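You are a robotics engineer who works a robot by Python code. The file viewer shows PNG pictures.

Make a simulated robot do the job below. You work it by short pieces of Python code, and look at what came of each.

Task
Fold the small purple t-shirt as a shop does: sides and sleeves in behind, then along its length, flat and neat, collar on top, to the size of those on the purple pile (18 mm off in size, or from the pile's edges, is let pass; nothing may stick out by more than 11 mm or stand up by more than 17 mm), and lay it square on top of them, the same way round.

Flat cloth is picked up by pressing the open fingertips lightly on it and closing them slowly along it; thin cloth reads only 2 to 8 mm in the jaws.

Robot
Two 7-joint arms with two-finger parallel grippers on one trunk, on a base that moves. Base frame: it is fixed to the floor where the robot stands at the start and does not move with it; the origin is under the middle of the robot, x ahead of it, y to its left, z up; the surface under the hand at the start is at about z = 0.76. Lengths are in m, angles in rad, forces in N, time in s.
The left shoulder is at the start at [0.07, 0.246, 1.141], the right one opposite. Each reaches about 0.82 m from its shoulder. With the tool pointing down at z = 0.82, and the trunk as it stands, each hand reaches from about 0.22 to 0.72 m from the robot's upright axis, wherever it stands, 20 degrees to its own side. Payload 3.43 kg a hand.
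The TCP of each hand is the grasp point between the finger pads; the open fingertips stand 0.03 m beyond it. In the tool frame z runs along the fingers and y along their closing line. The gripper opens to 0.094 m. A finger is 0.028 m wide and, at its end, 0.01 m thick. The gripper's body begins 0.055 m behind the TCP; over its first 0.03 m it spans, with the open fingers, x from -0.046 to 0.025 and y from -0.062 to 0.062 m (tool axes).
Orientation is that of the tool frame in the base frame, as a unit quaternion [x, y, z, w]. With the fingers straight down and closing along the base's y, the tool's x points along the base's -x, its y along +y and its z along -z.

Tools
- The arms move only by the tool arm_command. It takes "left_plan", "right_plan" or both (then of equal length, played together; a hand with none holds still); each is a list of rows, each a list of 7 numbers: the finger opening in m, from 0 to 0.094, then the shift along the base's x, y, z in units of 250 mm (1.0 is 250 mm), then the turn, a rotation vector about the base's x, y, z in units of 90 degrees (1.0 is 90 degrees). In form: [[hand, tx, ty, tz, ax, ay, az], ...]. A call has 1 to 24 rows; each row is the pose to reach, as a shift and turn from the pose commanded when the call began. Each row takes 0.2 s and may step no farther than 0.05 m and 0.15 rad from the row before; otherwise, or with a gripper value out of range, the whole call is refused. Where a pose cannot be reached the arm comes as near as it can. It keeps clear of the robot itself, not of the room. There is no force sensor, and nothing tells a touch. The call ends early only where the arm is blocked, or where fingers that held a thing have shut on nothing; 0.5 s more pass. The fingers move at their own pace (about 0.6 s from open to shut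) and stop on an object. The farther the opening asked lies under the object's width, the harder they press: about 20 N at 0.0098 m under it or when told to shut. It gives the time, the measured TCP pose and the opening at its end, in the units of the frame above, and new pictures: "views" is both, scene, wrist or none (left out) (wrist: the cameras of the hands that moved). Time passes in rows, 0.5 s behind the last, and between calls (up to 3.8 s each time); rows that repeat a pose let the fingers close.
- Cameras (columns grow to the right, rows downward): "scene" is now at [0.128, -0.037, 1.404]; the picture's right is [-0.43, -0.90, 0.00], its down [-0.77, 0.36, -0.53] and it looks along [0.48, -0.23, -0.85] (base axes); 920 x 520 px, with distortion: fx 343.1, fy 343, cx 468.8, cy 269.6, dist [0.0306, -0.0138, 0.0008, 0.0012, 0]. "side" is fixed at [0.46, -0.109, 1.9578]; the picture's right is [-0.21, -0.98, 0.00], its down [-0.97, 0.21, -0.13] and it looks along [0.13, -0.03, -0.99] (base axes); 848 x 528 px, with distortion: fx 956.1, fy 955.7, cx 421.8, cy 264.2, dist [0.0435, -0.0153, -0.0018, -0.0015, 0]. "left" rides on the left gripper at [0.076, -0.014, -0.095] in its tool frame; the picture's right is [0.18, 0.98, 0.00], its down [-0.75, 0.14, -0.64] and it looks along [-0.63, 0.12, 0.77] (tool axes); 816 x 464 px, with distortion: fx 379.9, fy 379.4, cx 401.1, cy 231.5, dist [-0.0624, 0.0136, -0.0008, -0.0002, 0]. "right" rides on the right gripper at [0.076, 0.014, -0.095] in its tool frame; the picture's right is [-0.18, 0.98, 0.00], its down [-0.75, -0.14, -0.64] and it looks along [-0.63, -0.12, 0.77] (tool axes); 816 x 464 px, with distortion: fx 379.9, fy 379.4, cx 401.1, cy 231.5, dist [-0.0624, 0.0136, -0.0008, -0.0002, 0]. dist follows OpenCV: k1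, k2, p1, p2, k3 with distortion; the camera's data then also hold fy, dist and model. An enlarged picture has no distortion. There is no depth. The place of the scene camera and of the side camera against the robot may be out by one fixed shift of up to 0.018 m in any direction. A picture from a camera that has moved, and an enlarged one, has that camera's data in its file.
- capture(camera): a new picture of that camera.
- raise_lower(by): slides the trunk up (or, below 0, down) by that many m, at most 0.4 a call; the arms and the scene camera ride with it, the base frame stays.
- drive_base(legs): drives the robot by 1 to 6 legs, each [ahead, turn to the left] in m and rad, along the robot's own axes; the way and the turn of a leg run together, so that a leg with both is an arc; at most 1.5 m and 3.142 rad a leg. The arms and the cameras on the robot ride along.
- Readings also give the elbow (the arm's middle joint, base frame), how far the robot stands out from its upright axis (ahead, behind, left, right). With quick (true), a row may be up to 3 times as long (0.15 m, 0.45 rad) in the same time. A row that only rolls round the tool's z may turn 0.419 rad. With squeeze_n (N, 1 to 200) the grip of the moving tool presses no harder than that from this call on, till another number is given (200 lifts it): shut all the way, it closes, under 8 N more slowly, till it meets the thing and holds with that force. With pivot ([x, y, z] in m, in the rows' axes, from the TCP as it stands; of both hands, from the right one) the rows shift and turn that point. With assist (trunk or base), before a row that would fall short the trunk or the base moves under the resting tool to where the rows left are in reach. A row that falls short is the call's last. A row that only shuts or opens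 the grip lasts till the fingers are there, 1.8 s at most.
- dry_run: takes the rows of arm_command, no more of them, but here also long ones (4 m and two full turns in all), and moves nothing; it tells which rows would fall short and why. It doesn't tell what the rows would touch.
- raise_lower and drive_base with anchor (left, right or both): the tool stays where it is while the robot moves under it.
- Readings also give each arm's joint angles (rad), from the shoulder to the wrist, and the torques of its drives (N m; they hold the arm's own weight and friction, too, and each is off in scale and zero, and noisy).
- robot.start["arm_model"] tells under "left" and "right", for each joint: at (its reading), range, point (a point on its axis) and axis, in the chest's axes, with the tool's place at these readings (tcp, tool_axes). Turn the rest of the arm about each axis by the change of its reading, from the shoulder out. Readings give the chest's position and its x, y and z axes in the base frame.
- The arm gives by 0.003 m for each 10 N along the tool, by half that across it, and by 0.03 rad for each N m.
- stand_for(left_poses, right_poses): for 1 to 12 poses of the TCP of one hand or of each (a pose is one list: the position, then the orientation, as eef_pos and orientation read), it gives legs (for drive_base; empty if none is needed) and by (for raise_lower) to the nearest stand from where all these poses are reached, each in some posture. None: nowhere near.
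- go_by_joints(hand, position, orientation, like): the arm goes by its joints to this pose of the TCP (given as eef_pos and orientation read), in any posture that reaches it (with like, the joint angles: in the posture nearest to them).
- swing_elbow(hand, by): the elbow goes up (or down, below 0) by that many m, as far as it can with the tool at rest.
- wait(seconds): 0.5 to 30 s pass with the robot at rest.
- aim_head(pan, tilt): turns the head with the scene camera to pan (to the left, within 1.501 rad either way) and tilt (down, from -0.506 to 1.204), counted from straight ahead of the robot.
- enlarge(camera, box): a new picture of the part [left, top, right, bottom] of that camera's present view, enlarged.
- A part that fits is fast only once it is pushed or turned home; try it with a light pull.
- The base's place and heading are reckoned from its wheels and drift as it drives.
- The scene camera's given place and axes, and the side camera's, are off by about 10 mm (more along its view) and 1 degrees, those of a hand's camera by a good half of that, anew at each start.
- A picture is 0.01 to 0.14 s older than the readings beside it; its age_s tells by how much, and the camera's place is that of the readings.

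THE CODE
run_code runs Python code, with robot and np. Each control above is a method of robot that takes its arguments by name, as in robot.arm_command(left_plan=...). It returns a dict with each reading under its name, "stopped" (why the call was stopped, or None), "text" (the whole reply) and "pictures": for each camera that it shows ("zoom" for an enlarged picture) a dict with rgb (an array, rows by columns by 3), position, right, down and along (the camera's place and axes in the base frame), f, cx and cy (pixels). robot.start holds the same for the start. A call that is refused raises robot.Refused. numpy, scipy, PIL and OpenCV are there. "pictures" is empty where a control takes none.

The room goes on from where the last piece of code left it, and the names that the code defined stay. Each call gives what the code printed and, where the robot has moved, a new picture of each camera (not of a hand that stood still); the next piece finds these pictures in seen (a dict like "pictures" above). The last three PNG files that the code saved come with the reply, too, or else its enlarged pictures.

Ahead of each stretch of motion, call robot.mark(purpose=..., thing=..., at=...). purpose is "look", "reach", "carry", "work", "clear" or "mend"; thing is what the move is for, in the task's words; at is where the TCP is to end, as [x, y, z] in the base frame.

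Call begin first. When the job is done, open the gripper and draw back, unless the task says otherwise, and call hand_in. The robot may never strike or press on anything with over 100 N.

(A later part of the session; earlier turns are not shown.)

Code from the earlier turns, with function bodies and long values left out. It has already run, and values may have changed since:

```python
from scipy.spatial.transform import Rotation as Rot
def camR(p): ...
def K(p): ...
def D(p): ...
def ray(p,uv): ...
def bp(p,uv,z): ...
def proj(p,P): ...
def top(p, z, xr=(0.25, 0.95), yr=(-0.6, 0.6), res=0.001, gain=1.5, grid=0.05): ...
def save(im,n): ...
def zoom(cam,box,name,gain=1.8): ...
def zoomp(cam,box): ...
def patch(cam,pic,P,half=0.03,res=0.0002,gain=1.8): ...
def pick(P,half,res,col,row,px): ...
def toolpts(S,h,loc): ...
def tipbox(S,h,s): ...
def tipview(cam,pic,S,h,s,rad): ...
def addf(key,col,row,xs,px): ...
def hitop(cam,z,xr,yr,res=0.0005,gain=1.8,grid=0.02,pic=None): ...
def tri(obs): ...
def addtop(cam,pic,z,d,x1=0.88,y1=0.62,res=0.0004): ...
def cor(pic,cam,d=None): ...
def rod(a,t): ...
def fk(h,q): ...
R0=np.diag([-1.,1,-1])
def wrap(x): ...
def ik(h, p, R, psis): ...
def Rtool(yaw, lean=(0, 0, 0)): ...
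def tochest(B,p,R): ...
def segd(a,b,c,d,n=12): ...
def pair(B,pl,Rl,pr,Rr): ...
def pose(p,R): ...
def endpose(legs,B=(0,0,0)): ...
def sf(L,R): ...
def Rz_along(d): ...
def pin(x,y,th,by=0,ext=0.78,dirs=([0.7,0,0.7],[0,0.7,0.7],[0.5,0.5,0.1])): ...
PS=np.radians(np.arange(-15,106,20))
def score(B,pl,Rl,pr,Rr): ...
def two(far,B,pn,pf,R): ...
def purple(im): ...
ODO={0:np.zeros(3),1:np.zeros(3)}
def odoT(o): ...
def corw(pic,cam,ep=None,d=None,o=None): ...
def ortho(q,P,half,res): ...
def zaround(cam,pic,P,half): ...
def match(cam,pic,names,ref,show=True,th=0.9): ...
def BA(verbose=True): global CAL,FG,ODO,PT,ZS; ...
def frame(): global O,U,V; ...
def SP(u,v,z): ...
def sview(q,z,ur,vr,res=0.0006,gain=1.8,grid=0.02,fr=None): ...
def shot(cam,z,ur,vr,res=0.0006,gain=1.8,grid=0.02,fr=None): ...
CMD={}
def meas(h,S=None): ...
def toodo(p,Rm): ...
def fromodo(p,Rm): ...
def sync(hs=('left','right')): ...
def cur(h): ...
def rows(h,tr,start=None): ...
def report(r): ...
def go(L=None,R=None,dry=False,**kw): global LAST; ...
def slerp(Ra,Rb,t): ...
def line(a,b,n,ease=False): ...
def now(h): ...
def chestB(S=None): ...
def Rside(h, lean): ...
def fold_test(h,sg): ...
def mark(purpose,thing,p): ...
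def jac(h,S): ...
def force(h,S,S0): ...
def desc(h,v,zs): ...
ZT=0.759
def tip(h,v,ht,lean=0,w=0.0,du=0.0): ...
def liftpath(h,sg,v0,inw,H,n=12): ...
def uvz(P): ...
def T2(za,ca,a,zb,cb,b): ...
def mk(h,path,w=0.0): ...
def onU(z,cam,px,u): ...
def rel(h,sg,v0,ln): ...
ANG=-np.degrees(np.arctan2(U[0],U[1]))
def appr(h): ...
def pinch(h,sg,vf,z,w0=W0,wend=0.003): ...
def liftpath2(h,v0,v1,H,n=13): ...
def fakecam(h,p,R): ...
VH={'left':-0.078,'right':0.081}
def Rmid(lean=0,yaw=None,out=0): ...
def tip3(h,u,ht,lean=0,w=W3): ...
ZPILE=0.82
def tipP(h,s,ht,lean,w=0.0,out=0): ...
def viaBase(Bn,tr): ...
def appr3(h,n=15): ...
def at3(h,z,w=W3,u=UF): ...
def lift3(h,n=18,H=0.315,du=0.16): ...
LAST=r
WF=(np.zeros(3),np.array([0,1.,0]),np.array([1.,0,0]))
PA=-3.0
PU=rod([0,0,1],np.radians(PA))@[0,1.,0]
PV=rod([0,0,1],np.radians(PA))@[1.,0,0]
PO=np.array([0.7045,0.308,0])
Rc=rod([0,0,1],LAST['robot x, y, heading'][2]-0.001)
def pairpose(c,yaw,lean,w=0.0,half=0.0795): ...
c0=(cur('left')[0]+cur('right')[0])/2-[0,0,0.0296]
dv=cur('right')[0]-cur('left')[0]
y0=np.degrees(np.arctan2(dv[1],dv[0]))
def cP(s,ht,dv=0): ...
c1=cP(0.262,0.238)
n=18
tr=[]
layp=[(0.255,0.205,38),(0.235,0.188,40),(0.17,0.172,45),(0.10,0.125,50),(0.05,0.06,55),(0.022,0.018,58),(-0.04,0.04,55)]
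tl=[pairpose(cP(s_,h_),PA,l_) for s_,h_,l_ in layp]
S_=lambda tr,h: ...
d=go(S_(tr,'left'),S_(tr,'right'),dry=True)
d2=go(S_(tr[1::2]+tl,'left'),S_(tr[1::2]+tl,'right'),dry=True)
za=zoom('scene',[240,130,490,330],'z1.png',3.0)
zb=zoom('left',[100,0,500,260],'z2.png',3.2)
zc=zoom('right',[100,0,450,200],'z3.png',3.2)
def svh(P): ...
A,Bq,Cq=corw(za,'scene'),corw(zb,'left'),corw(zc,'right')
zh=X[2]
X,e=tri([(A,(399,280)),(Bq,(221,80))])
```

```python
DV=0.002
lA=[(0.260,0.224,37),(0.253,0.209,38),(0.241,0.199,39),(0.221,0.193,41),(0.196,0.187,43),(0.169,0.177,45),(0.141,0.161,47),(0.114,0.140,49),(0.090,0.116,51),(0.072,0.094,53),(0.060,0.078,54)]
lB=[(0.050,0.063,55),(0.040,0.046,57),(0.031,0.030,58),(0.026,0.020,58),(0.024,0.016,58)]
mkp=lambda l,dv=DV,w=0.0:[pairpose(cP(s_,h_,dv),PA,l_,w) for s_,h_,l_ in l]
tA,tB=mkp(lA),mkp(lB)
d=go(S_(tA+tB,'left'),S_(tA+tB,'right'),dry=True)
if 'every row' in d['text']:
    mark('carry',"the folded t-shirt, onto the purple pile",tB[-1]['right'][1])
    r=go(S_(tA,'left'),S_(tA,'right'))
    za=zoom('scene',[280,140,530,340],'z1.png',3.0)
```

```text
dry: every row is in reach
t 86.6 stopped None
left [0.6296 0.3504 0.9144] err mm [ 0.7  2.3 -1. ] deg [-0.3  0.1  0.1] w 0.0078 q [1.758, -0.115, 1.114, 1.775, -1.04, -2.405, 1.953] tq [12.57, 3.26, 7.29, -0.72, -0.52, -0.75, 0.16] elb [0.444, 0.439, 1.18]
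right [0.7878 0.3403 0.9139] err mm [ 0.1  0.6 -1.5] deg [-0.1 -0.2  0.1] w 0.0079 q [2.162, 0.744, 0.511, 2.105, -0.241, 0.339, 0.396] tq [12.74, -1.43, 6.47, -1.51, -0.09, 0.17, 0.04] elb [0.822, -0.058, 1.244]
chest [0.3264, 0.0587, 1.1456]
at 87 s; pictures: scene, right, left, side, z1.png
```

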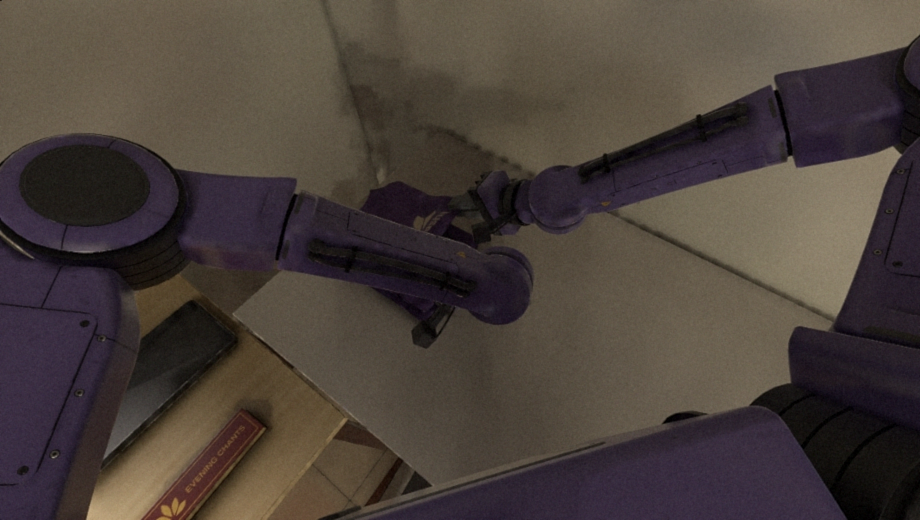

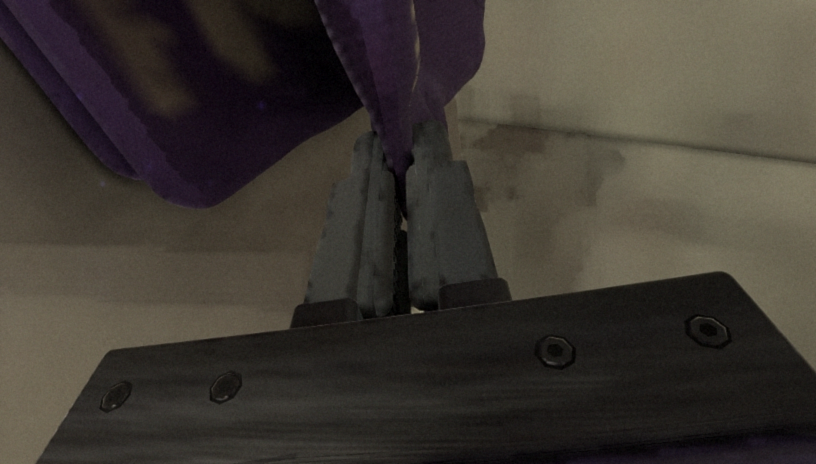

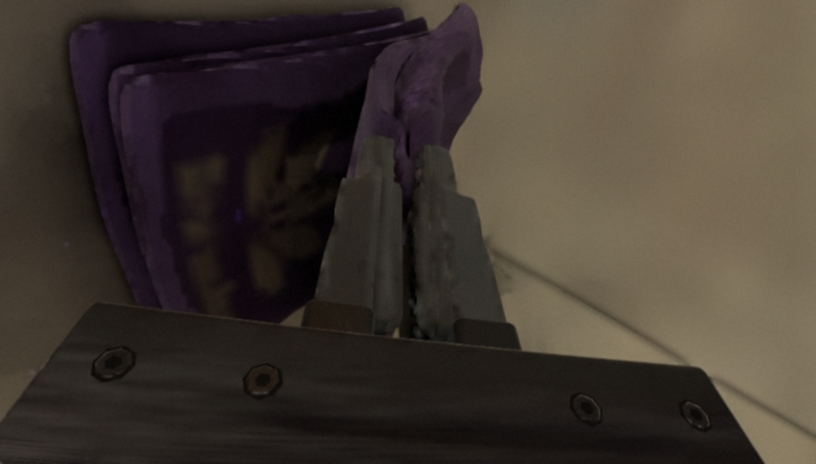

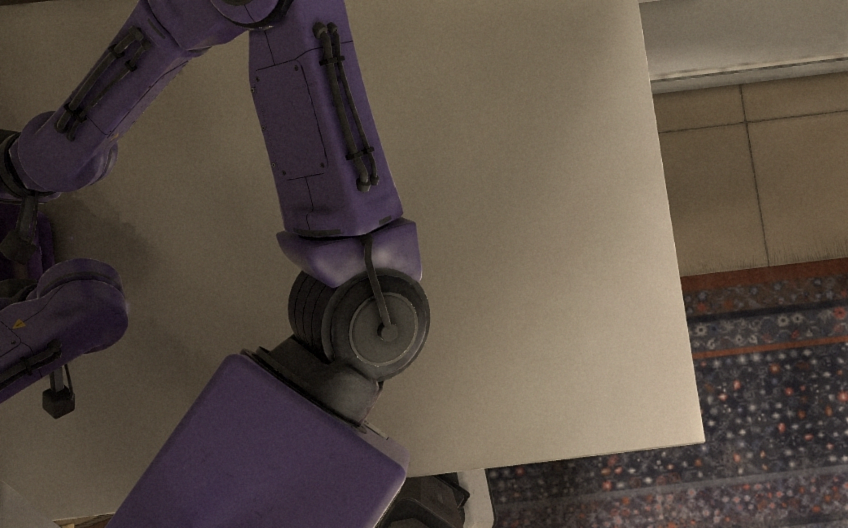

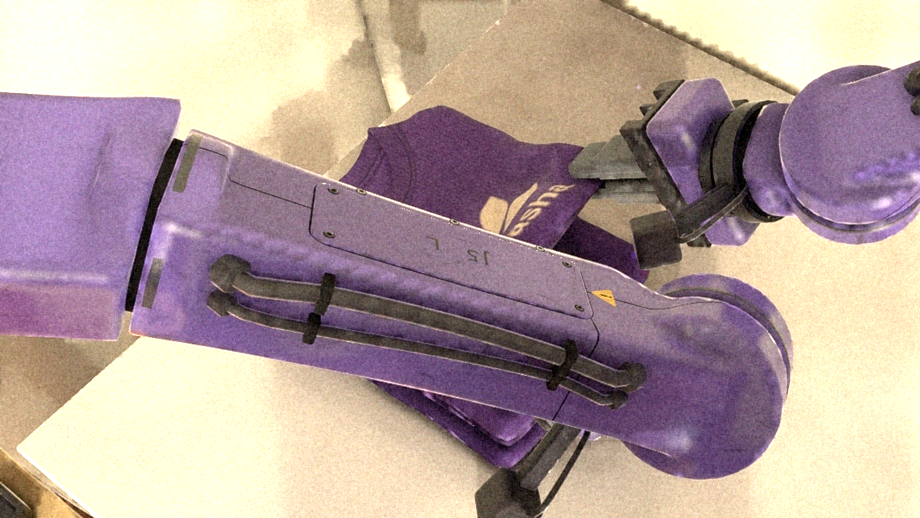

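```python
zb=zoom('left',[300,0,560,170],'z2.png',3.2);zc=zoom('right',[300,0,560,170],'z3.png',3.5)
PF=(PO,PU,PV)
save(shot('scene',ZPILE+0.008,(-0.04,0.32),(-0.14,0.14),0.0005,3.0,fr=PF),'s1.png')
```

```text
at 88 s; pictures: z2.png, z3.png, s1.png
```

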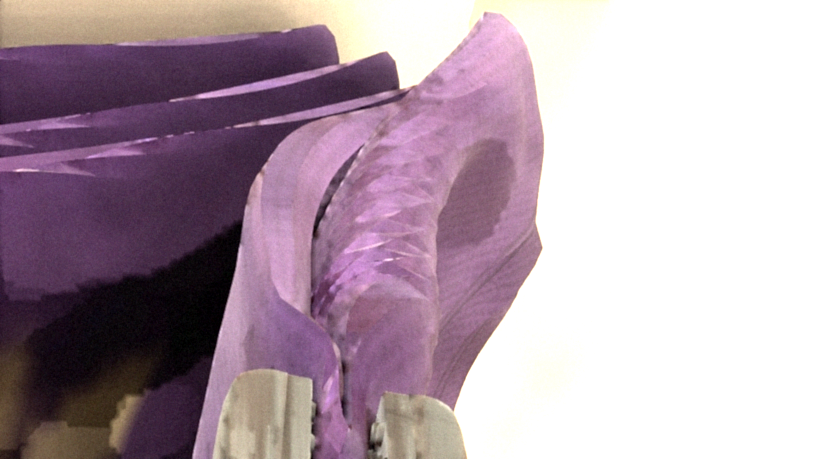

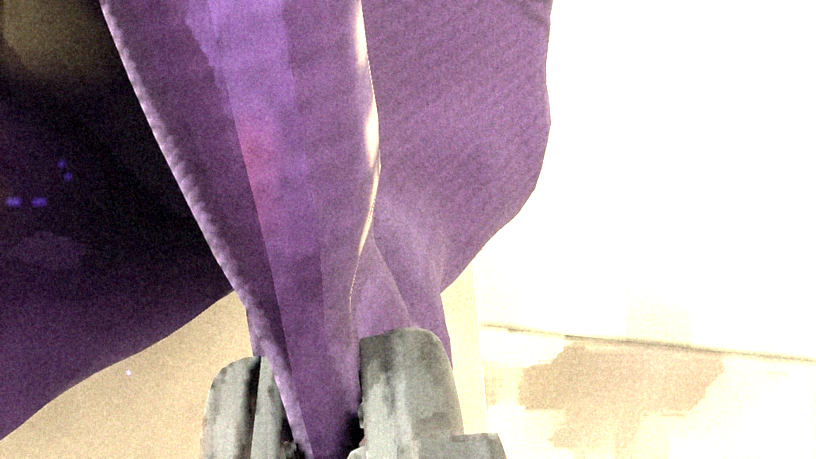

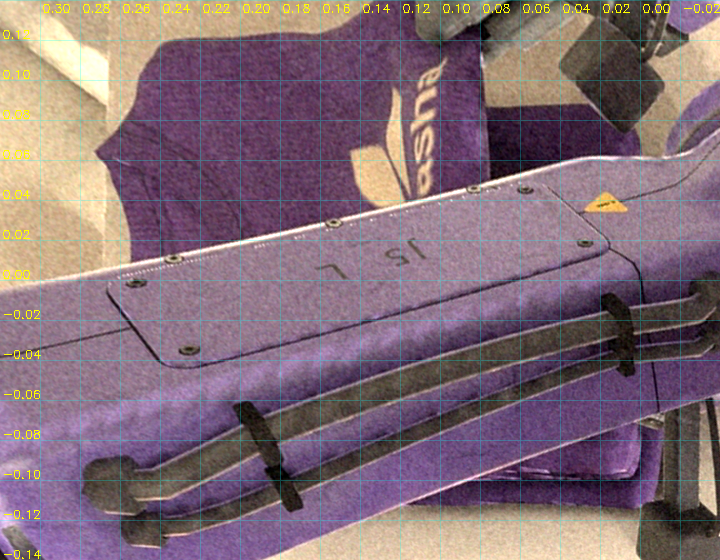

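```python
A,Bq,Cq=corw(za,'scene'),corw(zb,'left'),corw(zc,'right')
for px in((535,188),(520,213),(550,125)):
    X,e=tri([(A,(441,106)),(Cq,px)]);print('far shoulder',svh(X),e)
for hh in(0,0.01,0.02):
    print(hh,'near',svh(bp(Bq,[(487,13),(412,88),(310,123)],ZPILE+hh)).tolist(),'tip',svh(bp(Bq,[(542,250)],ZPILE+hh)).tolist(),'far',svh(bp(A,[(441,106),(368,129)],ZPILE+hh)).tolist())
print('pile near',svh(bp(Bq,[(400,91),(240,126),(10,160)],ZPILE-0.008)))
```

```text
far shoulder [[0.2316 0.1119 0.0173]] [np.float64(0.0005), np.float64(0.0005)]
far shoulder [[0.2405 0.1213 0.0063]] [np.float64(0.0022), np.float64(0.0022)]
far shoulder [[0.217  0.0949 0.0334]] [np.float64(0.0048), np.float64(0.0048)]
0 near [[0.2252, -0.1143, 0.0], [0.1957, -0.0981, 0.0], [0.1551, -0.093, 0.0]] tip [[0.3139, -0.0383, 0.0]] far [[0.2446, 0.1229, 0.0], [0.2785, 0.068, 0.0]]
0.01 near [[0.2057, -0.1166, 0.01], [0.1784, -0.1016, 0.01], [0.1407, -0.0969, 0.01]] tip [[0.2879, -0.0462, 0.01]] far [[0.237, 0.1162, 0.01], [0.2703, 0.0624, 0.01]]
0.02 near [[0.1862, -0.1189, 0.02], [0.1611, -0.1051, 0.02], [0.1264, -0.1008, 0.02]] tip [[0.2619, -0.0541, 0.02]] far [[0.2294, 0.1096, 0.02], [0.2621, 0.0567, 0.02]]
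pile near [[ 0.2039 -0.0949 -0.008 ]
 [ 0.1409 -0.0912 -0.008 ]
 [ 0.0797 -0.0902 -0.008 ]]
at 88 s; pictures: none, as the robot has not moved
```

```python
lB=[(0.056,0.064,55),(0.053,0.048,56),(0.051,0.033,57),(0.050,0.022,58),(0.049,0.017,58)]
tB=mkp(lB)
def relP(s0,h0,ln):
    seq=[(0.018,-0.001,0.004,ln),(0.028,-0.004,0.009,ln),(0.028,-0.018,0.011,ln),(0.028,-0.040,0.014,ln),(0.028,-0.065,0.022,ln-3),(0.034,-0.09,0.04,ln-9),(0.04,-0.11,0.065,ln-16)]
    return [pairpose(cP(s0+ds,h0+dh,DV),PA,l_,w) for w,ds,dh,l_ in seq]
tR=relP(0.049,0.017,58)
d=go(S_(tB+tR,'left'),S_(tB+tR,'right'),dry=True)
if 'every row' in d['text']:
    mark('mend',"the folded t-shirt, set down with its collar end overhanging the pile",tR[-1]['right'][1])
    r=go(S_(tB+tR,'left'),S_(tB+tR,'right'))
```

```text
dry: every row is in reach
t 91.4 stopped None
left [0.6235 0.2335 0.924 ] err mm [0.6 2.1 0. ] deg [-0.2  0.1  0.2] w 0.0402 q [1.745, -0.304, 1.267, 1.716, -0.845, -2.382, 2.049] tq [11.25, 2.81, 7.53, -1.18, -0.22, -0.63, 0.16] elb [0.47, 0.389, 1.179]
right [0.782  0.2233 0.9219] err mm [ 0.4  0.2 -2.1] deg [0.4 0.1 0.3] w 0.0402 q [2.649, 0.775, 0.037, 2.377, -0.08, 0.161, 0.332] tq [9.54, -4.65, 4.6, -1.26, 0.0, 0.07, 0.02] elb [0.78, -0.122, 1.31]
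chest [0.3268, 0.0583, 1.1465]
at 91 s; pictures: scene, right, left, side
```

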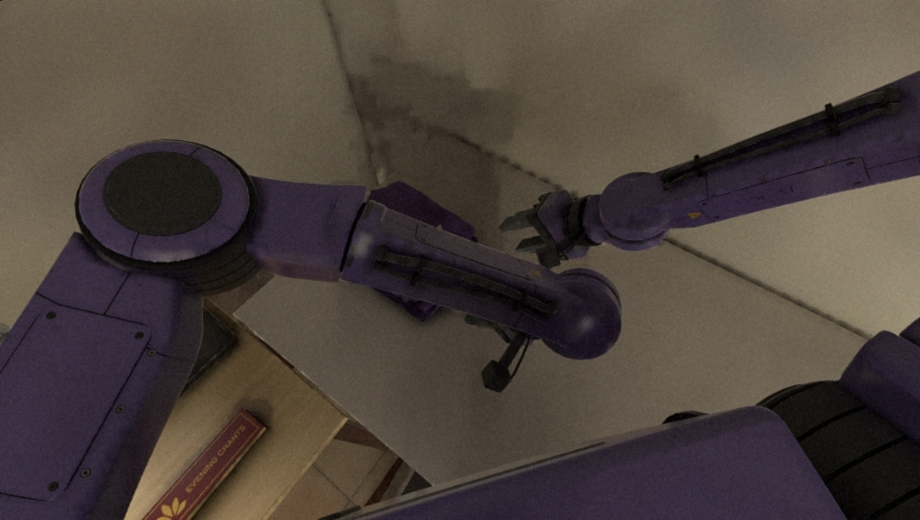

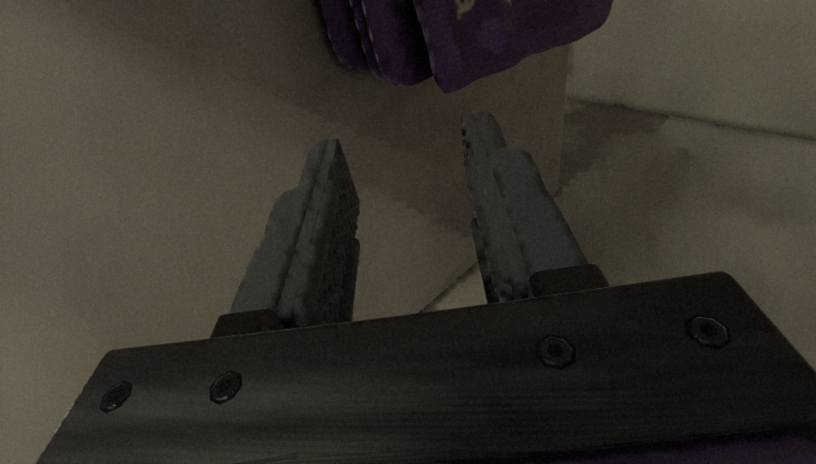

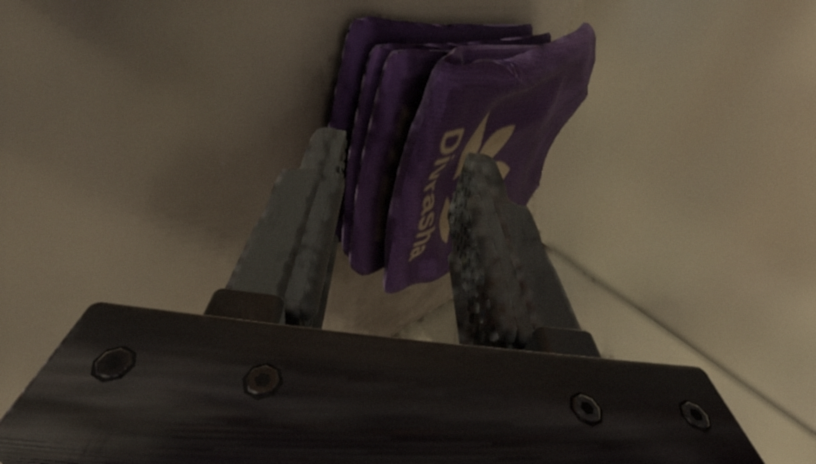

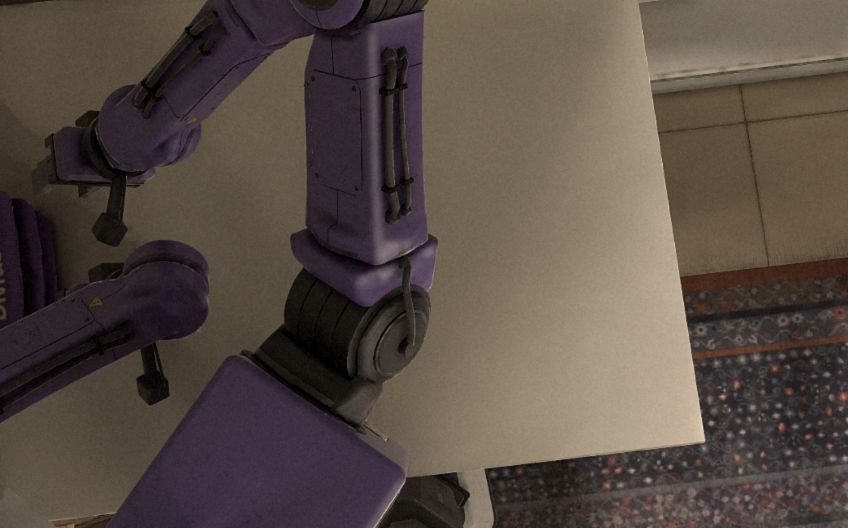

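```python
qs=corw(seen['scene'],'scene')
e=bp(qs,[(430,128),(600,208),(800,305)],ZT);print('far edge',e.round(3));kx=np.polyfit(e[:,1],e[:,0],1)
for px in((326,5),(352,100),(372,165)):
    d=ray(qs,px)[0];o=qs['position'];t=(kx[1]+0.01+kx[0]*o[1]-o[0])/(d[0]-kx[0]*d[1]);print('room corner',(o+t*d).round(3))
print('side table corner',bp(qs,[(172,268)],0.648).round(3))
def Rcol(pitch,beta):
    # fingers towards the fold end, pitch below level; beta turns them within the pads' plane towards +V
    R=Rmid(-(90-pitch),PA);return rod(R[:,1],np.radians(beta))@R*1.0
for b in(-20,20): print(b,Rcol(25,b)[:,2].round(2))
def tipC(s,ht,pitch,beta,w,v=0.0):
    R=Rcol(pitch,beta);return (w,cP(s,ht,v)-0.0296*R[:,2],R)
sgb=1 if Rcol(25,20)[0,2]>Rcol(25,0)[0,2] else -1
for th in(5,15,25):
  for beta in(0,15):
    Bn=(0.3255,0.058,th);b=sgb*beta
    seq=[tipC(0.12,0.16,90,b/2,0.05),tipC(0.29,0.06,40,b,0.05),tipC(0.285,0.0,25,b,0.05),tipC(0.24,0.0,25,b,0.05),tipC(0.15,0.15,60,b,0),tipC(0.02,0.25,90,b,0),tipC(0.24,0.0,25,b,0)]
    print(th,beta,[(round(s_[0]['d'],3),len(s_)) if s_ else None for s_ in([x for x in ik('left',*tochest((*Bn,1.146),p,R),PS) if x['sg']<0 and x['mg']>0.05] for w,p,R in seq)])
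```

```text
far edge [[ 1.089  0.633  0.759]
 [ 1.06   0.133  0.759]
 [ 1.025 -0.291  0.759]]
room corner [1.121 0.941 0.965]
room corner [1.122 0.954 0.708]
room corner [1.122 0.953 0.442]
side table corner [[0.445 0.966 0.648]]
-20 [ 0.3  -0.87 -0.4 ]
20 [-0.39 -0.83 -0.4 ]
5 0 [(np.float64(0.362), 4), (np.float64(0.59), 6), None, (np.float64(0.607), 6), (np.float64(0.431), 3), (np.float64(0.364), 5), (np.float64(0.607), 6)]
5 15 [(np.float64(0.336), 2), (np.float64(0.557), 5), (np.float64(0.61), 6), (np.float64(0.574), 6), (np.float64(0.386), 5), (np.float64(0.31), 3), (np.float64(0.574), 6)]
15 0 [(np.float64(0.402), 8), (np.float64(0.615), 7), None, None, (np.float64(0.465), 7), (np.float64(0.405), 6), None]
15 15 [(np.float64(0.376), 8), (np.float64(0.578), 7), None, (np.float64(0.595), 7), (np.float64(0.417), 7), (np.float64(0.35), 5), (np.float64(0.595), 7)]
25 0 [(np.float64(0.446), 8), None, None, None, (np.float64(0.504), 8), (np.float64(0.447), 6), None]
25 15 [(np.float64(0.419), 8), (np.float64(0.608), 7), None, (np.float64(0.624), 7), (np.float64(0.455), 8), (np.float64(0.391), 6), (np.float64(0.624), 7)]
at 91 s; pictures: none, as the robot has not moved
```

```python
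mark('mend',"the folded t-shirt's collar end",cP(0.27,0.01))
th0=LAST['robot x, y, heading'][2]
r=robot.drive_base(legs=[[0.0,-0.645]]);print(r['text'])
r=robot.aim_head(pan=0.62,tilt=1.0);print(r['text']);LAST=r
ODO[3]=ODO[2].copy();EP=3
sync()
ims=[shot('scene',z,(-0.04,0.32),(-0.15,0.15),0.0005,3.0,fr=PF) for z in(ZPILE+0.012,)]
save(ims[0],'s1.png')
ims=[shot('scene',ZT,(0.58,0.70),(0.38,0.50),0.0004,2.2,0.01,fr=WF)]
save(np.hstack(ims),'s2.png')
```

```text
time_s: 93.8
left_eef_pos: [0.6684, 0.021, 0.9238]
left_orientation: [0.322, 0.877, 0.336, 0.123]
left_width: 0.0402
left_joint angles: [1.745, -0.304, 1.265, 1.716, -0.848, -2.381, 2.047]
left_joint torques: [11.37, 3.8, 7.45, -0.63, -0.35, -0.52, 0.21]
left_elbow: [0.642, 0.233, 1.179]
right_eef_pos: [0.7883, -0.0831, 0.9222]
right_orientation: [0.323, 0.875, 0.337, 0.124]
right_width: 0.0402
right_joint angles: [2.648, 0.764, 0.04, 2.377, -0.073, 0.169, 0.337]
right_joint torques: [8.91, -4.89, 4.9, -1.87, -0.03, 0.18, -0.02]
right_elbow: [0.577, -0.358, 1.312]
trunk travel left (down, up): [-0.722, 0.118]
robot x, y, heading: [0.326, 0.063, 0.124]
stands out: [0.48, 0.27, 0.31, 0.52]
chest position: [0.3263, 0.0587, 1.1465]
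chest axes: [[0.9917, 0.1285, 0.0], [-0.1285, 0.9917, 0.0], [0.0, 0.0, 1.0]]
head pan, tilt: [-0.25, 1.051]
time_s: 95.3
left_eef_pos: [0.6687, 0.0212, 0.9238]
left_orientation: [0.322, 0.876, 0.336, 0.123]
left_width: 0.0402
left_joint angles: [1.745, -0.304, 1.265, 1.716, -0.848, -2.381, 2.047]
left_joint torques: [10.8, 3.29, 7.49, -0.97, -0.28, -0.58, 0.21]
left_elbow: [0.642, 0.233, 1.179]
right_eef_pos: [0.7884, -0.0831, 0.922]
right_orientation: [0.323, 0.875, 0.337, 0.124]
right_width: 0.0402
right_joint angles: [2.648, 0.764, 0.04, 2.377, -0.073, 0.169, 0.337]
right_joint torques: [9.35, -4.35, 4.74, -1.57, -0.03, 0.12, 0.0]
right_elbow: [0.578, -0.358, 1.312]
trunk travel left (down, up): [-0.722, 0.118]
robot x, y, heading: [0.326, 0.063, 0.124]
stands out: [0.48, 0.27, 0.31, 0.52]
chest position: [0.3264, 0.0585, 1.1465]
chest axes: [[0.9917, 0.1288, -0.0001], [-0.1288, 0.9917, 0.0002], [0.0001, -0.0002, 1.0]]
head pan, tilt: [0.62, 1.0]
at 95 s; pictures: scene, right, left, side, s1.png, s2.png
```

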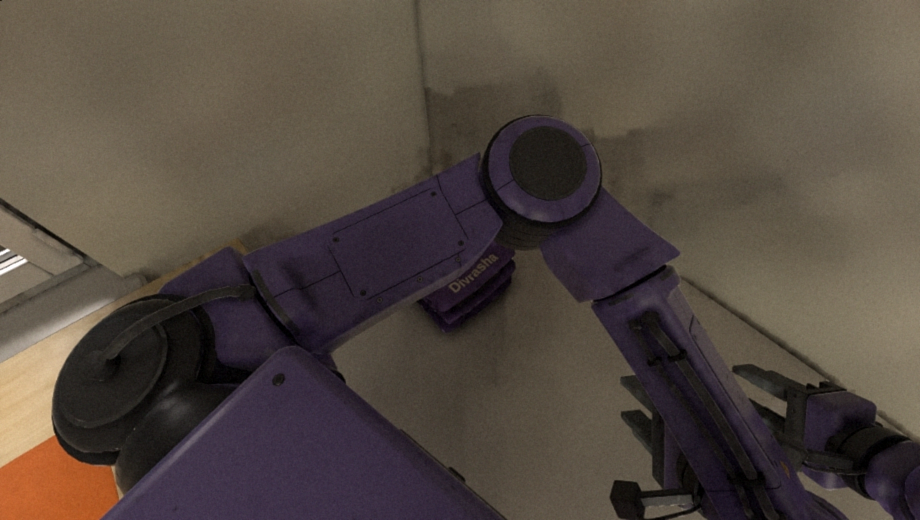

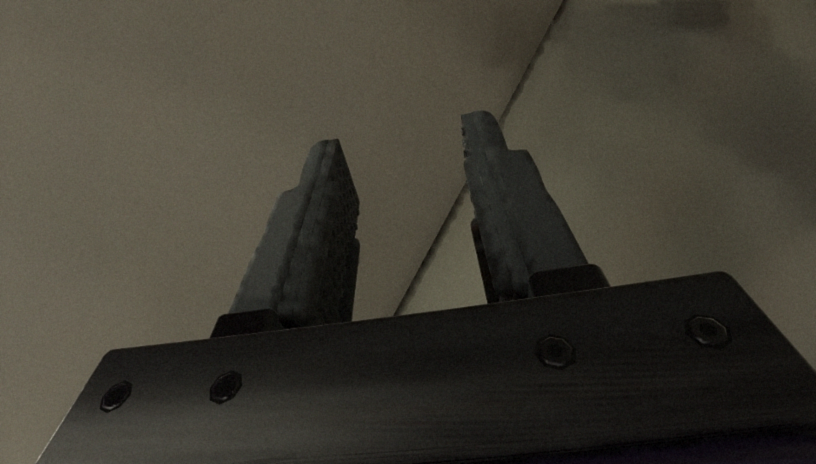

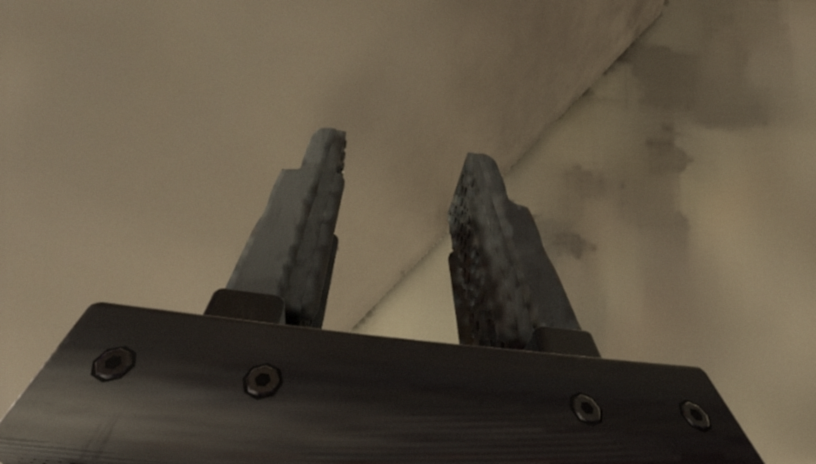

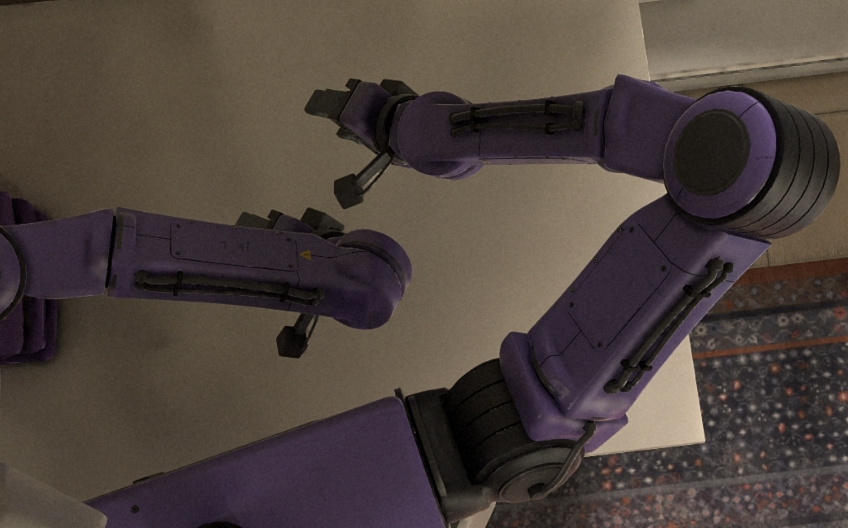

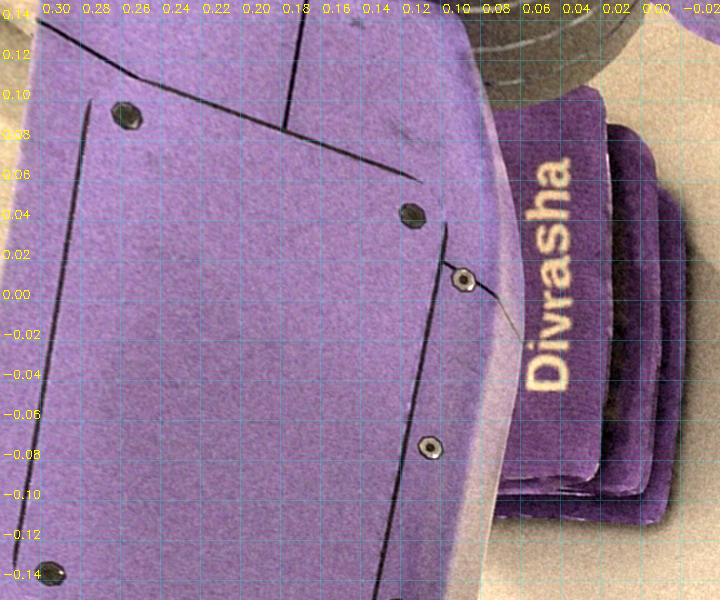

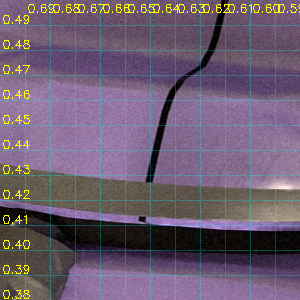

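```python
from scipy.interpolate import CubicSpline
from scipy.spatial.transform import RotationSpline
def through(keys,n,ts=None):
    ts=np.array(ts if ts is not None else np.linspace(0,1,len(keys)))
    cs=CubicSpline(ts,[k[1] for k in keys],bc_type='natural');rs=RotationSpline(ts,Rot.from_matrix([k[2] for k in keys]));out=[]
    for i in range(1,n+1):
        t=i/n;e=0.55*t+0.45*(3*t*t-2*t**3)
        out.append((float(np.interp(e,ts,[k[0] for k in keys])),cs(e),rs(e).as_matrix()))
    return out
def steps(h,tr):
    a=[now(h)]+tr
    return round(max(np.linalg.norm(x[1]-y[1]) for x,y in zip(a[:-1],a[1:])),3),round(max(np.linalg.norm(Rot.from_matrix(x[2]@y[2].T).as_rotvec()) for x,y in zip(a[:-1],a[1:])),3)
BETA=sgb*15
L=through([now('left'),tipC(0.0,0.14,95,BETA*0.3,0.05,-0.02),tipC(0.21,0.12,58,BETA*0.8,0.06),tipC(0.315,0.05,36,BETA,0.06)],22,[0,0.42,0.76,1])
print(steps('left',L),[svh(p+0.0296*R[:,2])[0].round(2).tolist() for w,p,R in L[::3]])
d=go(L,dry=True)
d2=go(L[1::2]+[tipC(0.295,0.0,30,BETA,0.06),tipC(0.24,0.0,30,BETA,0.06),tipC(0.2,0.12,55,BETA,0),tipC(0.04,0.235,90,BETA,0),tipC(0.24,0.0,30,BETA,0)],dry=True)
if 'every row' in d['text']:
    r=go(L)
    save(shot('scene',ZPILE+0.012,(-0.04,0.32),(-0.15,0.15),0.0005,3.0,fr=PF),'s1.png')
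    save(shot('scene',ZT,(0.58,0.70),(0.38,0.50),0.0004,2.2,0.01,fr=WF),'s2.png')
```

```text
(np.float64(0.04), np.float64(0.111)) [[-0.26, -0.01, 0.09], [-0.18, -0.01, 0.11], [-0.09, -0.02, 0.13], [0.02, -0.02, 0.14], [0.12, -0.01, 0.14], [0.21, 0.0, 0.12], [0.28, 0.0, 0.08], [0.32, -0.0, 0.05]]
dry: every row is in reach
dry: every row is in reach
t 100.3 stopped None
left [0.7141 0.6455 0.887 ] err mm [-0.4 -0.6  0.2] deg [-0.  -0.2 -0.2] w 0.0592 q [1.297, 1.286, 1.389, 0.834, 0.223, -1.993, -0.042] tq [10.21, 5.22, 5.61, -1.7, 0.54, 0.13, 0.23] elb [0.432, 0.593, 1.107]
right [ 0.7912 -0.0857  0.9221] err mm [0.  0.4 0.1] deg [0. 0. 0.] w 0.0402 q [2.648, 0.764, 0.04, 2.379, -0.073, 0.169, 0.335] tq [8.89, -4.47, 4.84, -1.77, -0.04, 0.08, -0.02] elb [0.577, -0.358, 1.312]
chest [0.3264, 0.0589, 1.1463]
at 100 s; pictures: scene, left, side, s1.png, s2.png
```

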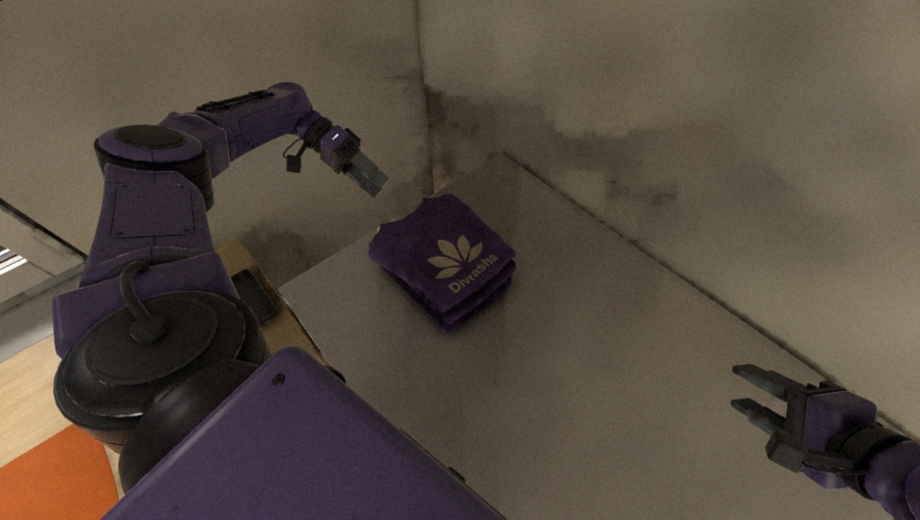

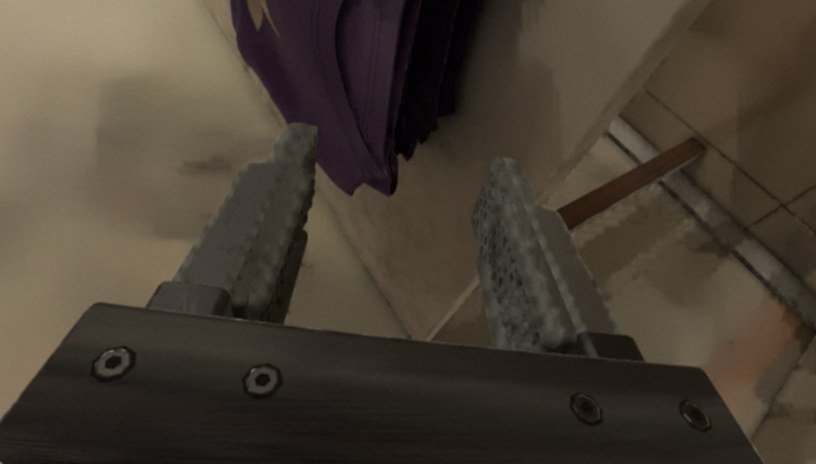

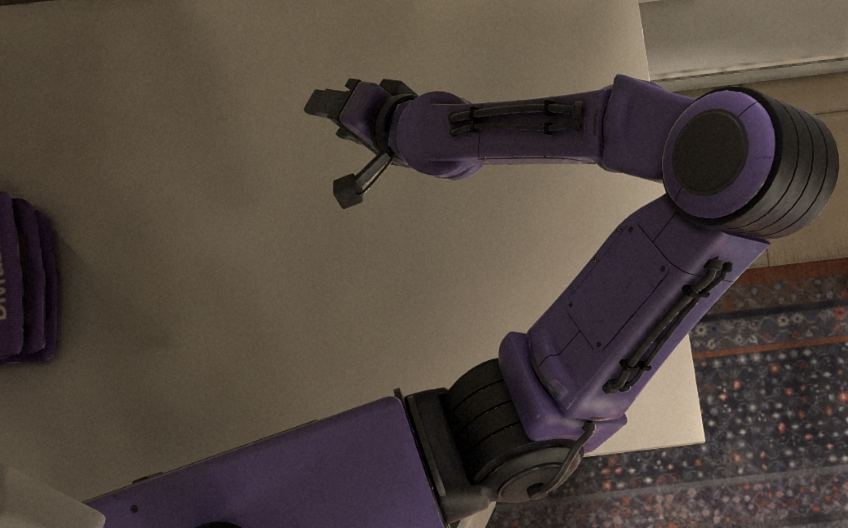

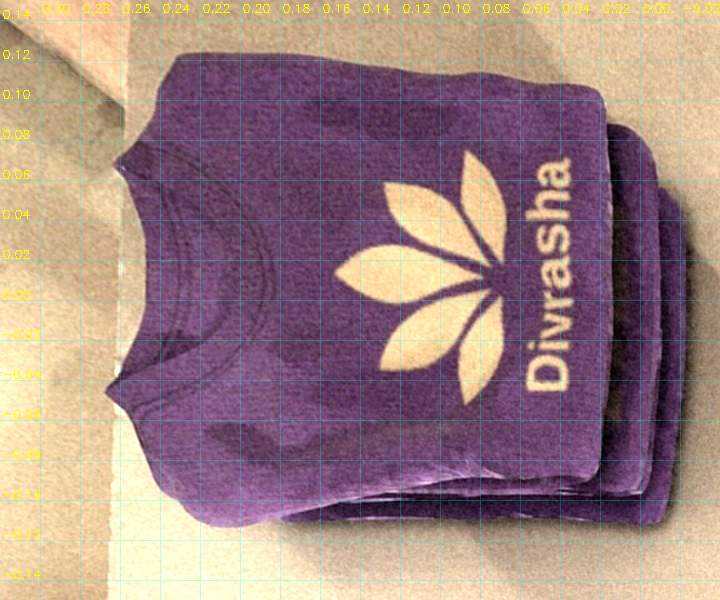

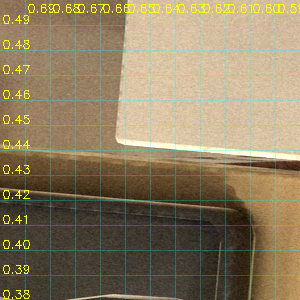

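```python
ODO[3]=ODO[2]+np.array([-0.0045,0.0035,0])
zb=zoom('left',[220,0,560,210],'z2.png',4.5);za=zoom('scene',[350,175,540,340],'z1.png',3.0)
```

```text
at 100 s; pictures: z2.png, z1.png
```

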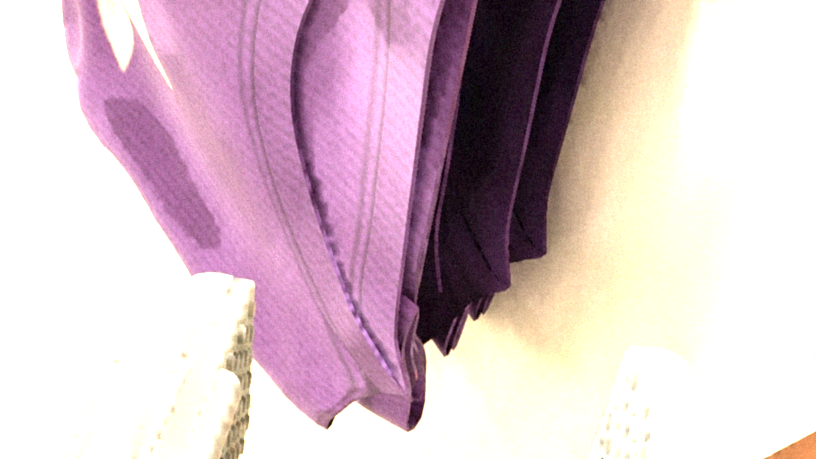

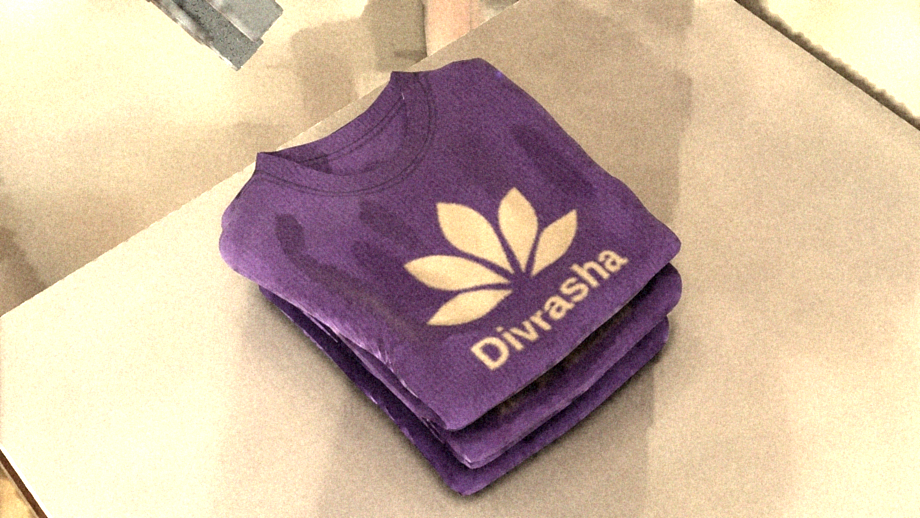

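```python
A,Bq=corw(za,'scene'),corw(zb,'left')
for n,a,b in(('far tip',(392,72),(405,388)),('far shoulder',(478,59),(327,427)),('far fold end',(680,243),(82,105))):
    X,e=tri([(A,a),(Bq,b)]);print(n,svh(X),e)
from scipy.spatial import cKDTree
def curve(pl,n=200):
    pl=np.array(pl,float);t=np.r_[0,np.cumsum(np.linalg.norm(np.diff(pl,axis=0),axis=1))];s_=np.linspace(0,t[-1],n);return np.c_[np.interp(s_,t,pl[:,0]),np.interp(s_,t,pl[:,1])]
def oncurve(q,px,q2,pl):
    d=ray(q,px)[0];P=q['position']+np.arange(0.05,0.9,0.0004)[:,None]*d;dd,_=cKDTree(curve(pl)).query(proj(q2,P));i=dd.argmin();return svh(P[i])[0],round(dd[i],1)
neck=[(268,153),(300,145),(330,132),(360,114),(385,88),(392,72)]
for px in((443,5),(432,50),(420,150),(408,250)): print('neck',oncurve(Bq,px,A,neck))
o=Bq['position'];print('cam',svh(o))
for n,px in(('hem',(478,5)),('hem',(466,60)),('hem',(447,160)),('hem',(428,250)),('hem corner',(412,430)),('line',(438,285)),('pile2 tip',(508,288)),('pile3 tip',(545,256)),('pile2',(545,50))):
    d=ray(Bq,px)[0];print(n,[svh(o+d*((s_-(o-PO)@PU)/(d@PU)))[0].tolist() for s_ in(0.232,0.248,0.26)])
```

```text
far tip [[0.266  0.0629 0.0119]] [np.float64(0.0003), np.float64(0.0003)]
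far shoulder [[0.2321 0.1149 0.014 ]] [np.float64(0.0), np.float64(0.0)]
far fold end [[0.0255 0.1031 0.0206]] [np.float64(0.0076), np.float64(0.0076)]
neck (array([ 0.2579, -0.0355,  0.0154]), np.float64(0.3))
neck (array([ 0.255 , -0.0257,  0.014 ]), np.float64(0.1))
neck (array([ 0.2528, -0.0023,  0.0109]), np.float64(0.4))
neck (array([0.2532, 0.0251, 0.0094]), np.float64(0.2))
cam [[ 0.3867 -0.102   0.1166]]
hem [[0.232, -0.0213, -0.015], [0.248, -0.0296, -0.0014], [0.26, -0.0359, 0.0088]]
hem [[0.232, -0.0088, -0.0148], [0.248, -0.0184, -0.0012], [0.26, -0.0257, 0.009]]
hem [[0.232, 0.0179, -0.0153], [0.248, 0.0055, -0.0017], [0.26, -0.0038, 0.0086]]
hem [[0.232, 0.0474, -0.0152], [0.248, 0.0319, -0.0015], [0.26, 0.0204, 0.0087]]
hem corner [[0.232, 0.1365, -0.0259], [0.248, 0.1119, -0.0112], [0.26, 0.0934, -0.0001]]
line [[0.232, 0.0629, -0.0222], [0.248, 0.0458, -0.0079], [0.26, 0.033, 0.0029]]
pile2 tip [[0.232, 0.0741, -0.0545], [0.248, 0.0558, -0.0368], [0.26, 0.0422, -0.0235]]
pile3 tip [[0.232, 0.0641, -0.0676], [0.248, 0.0469, -0.0486], [0.26, 0.034, -0.0343]]
pile2 [[0.232, -0.0084, -0.0402], [0.248, -0.018, -0.024], [0.26, -0.0253, -0.0119]]
at 100 s; pictures: none, as the robot has not moved
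```

```python
VC=0.005
keys=[(0.306,0.036,34,0.054),(0.292,0.020,32,0.048),(0.275,0.009,30,0.046),(0.258,0.006,30,0.046),(0.243,0.006,30,0.046),(0.234,0.006,30,0.046),(0.231,0.006,30,0.046)]
L=[tipC(s_,h_,p_,BETA,w,VC) for s_,h_,p_,w in keys]
mark('mend',"the folded t-shirt's collar end, neck and hem together",L[-1][1])
d=go(L,dry=True)
if 'every row' in d['text']:
    r=go(L)
    zb=zoom('left',[240,0,580,240],'z2.png',3.5);za=zoom('scene',[350,160,540,330],'z1.png',3.0)
```

```text
dry: every row is in reach
t 102.0 stopped None
left [0.7146 0.5649 0.8409] err mm [-0.6  1.3  0.6] deg [ 0.2 -0.1 -0.2] w 0.046 q [1.147, 1.326, 1.429, 1.127, 0.173, -1.686, -0.171] tq [9.22, 6.29, 5.48, 0.76, 0.39, -0.18, 0.24] elb [0.416, 0.595, 1.097]
right [ 0.7865 -0.0822  0.9222] err mm [-0.2  0.4  0.2] deg [0. 0. 0.] w 0.0402 q [2.649, 0.764, 0.04, 2.379, -0.073, 0.169, 0.337] tq [9.11, -4.28, 4.71, -1.62, -0.06, 0.15, -0.01] elb [0.577, -0.358, 1.312]
chest [0.3261, 0.0589, 1.1462]
at 102 s; pictures: scene, left, side, z2.png, z1.png
```

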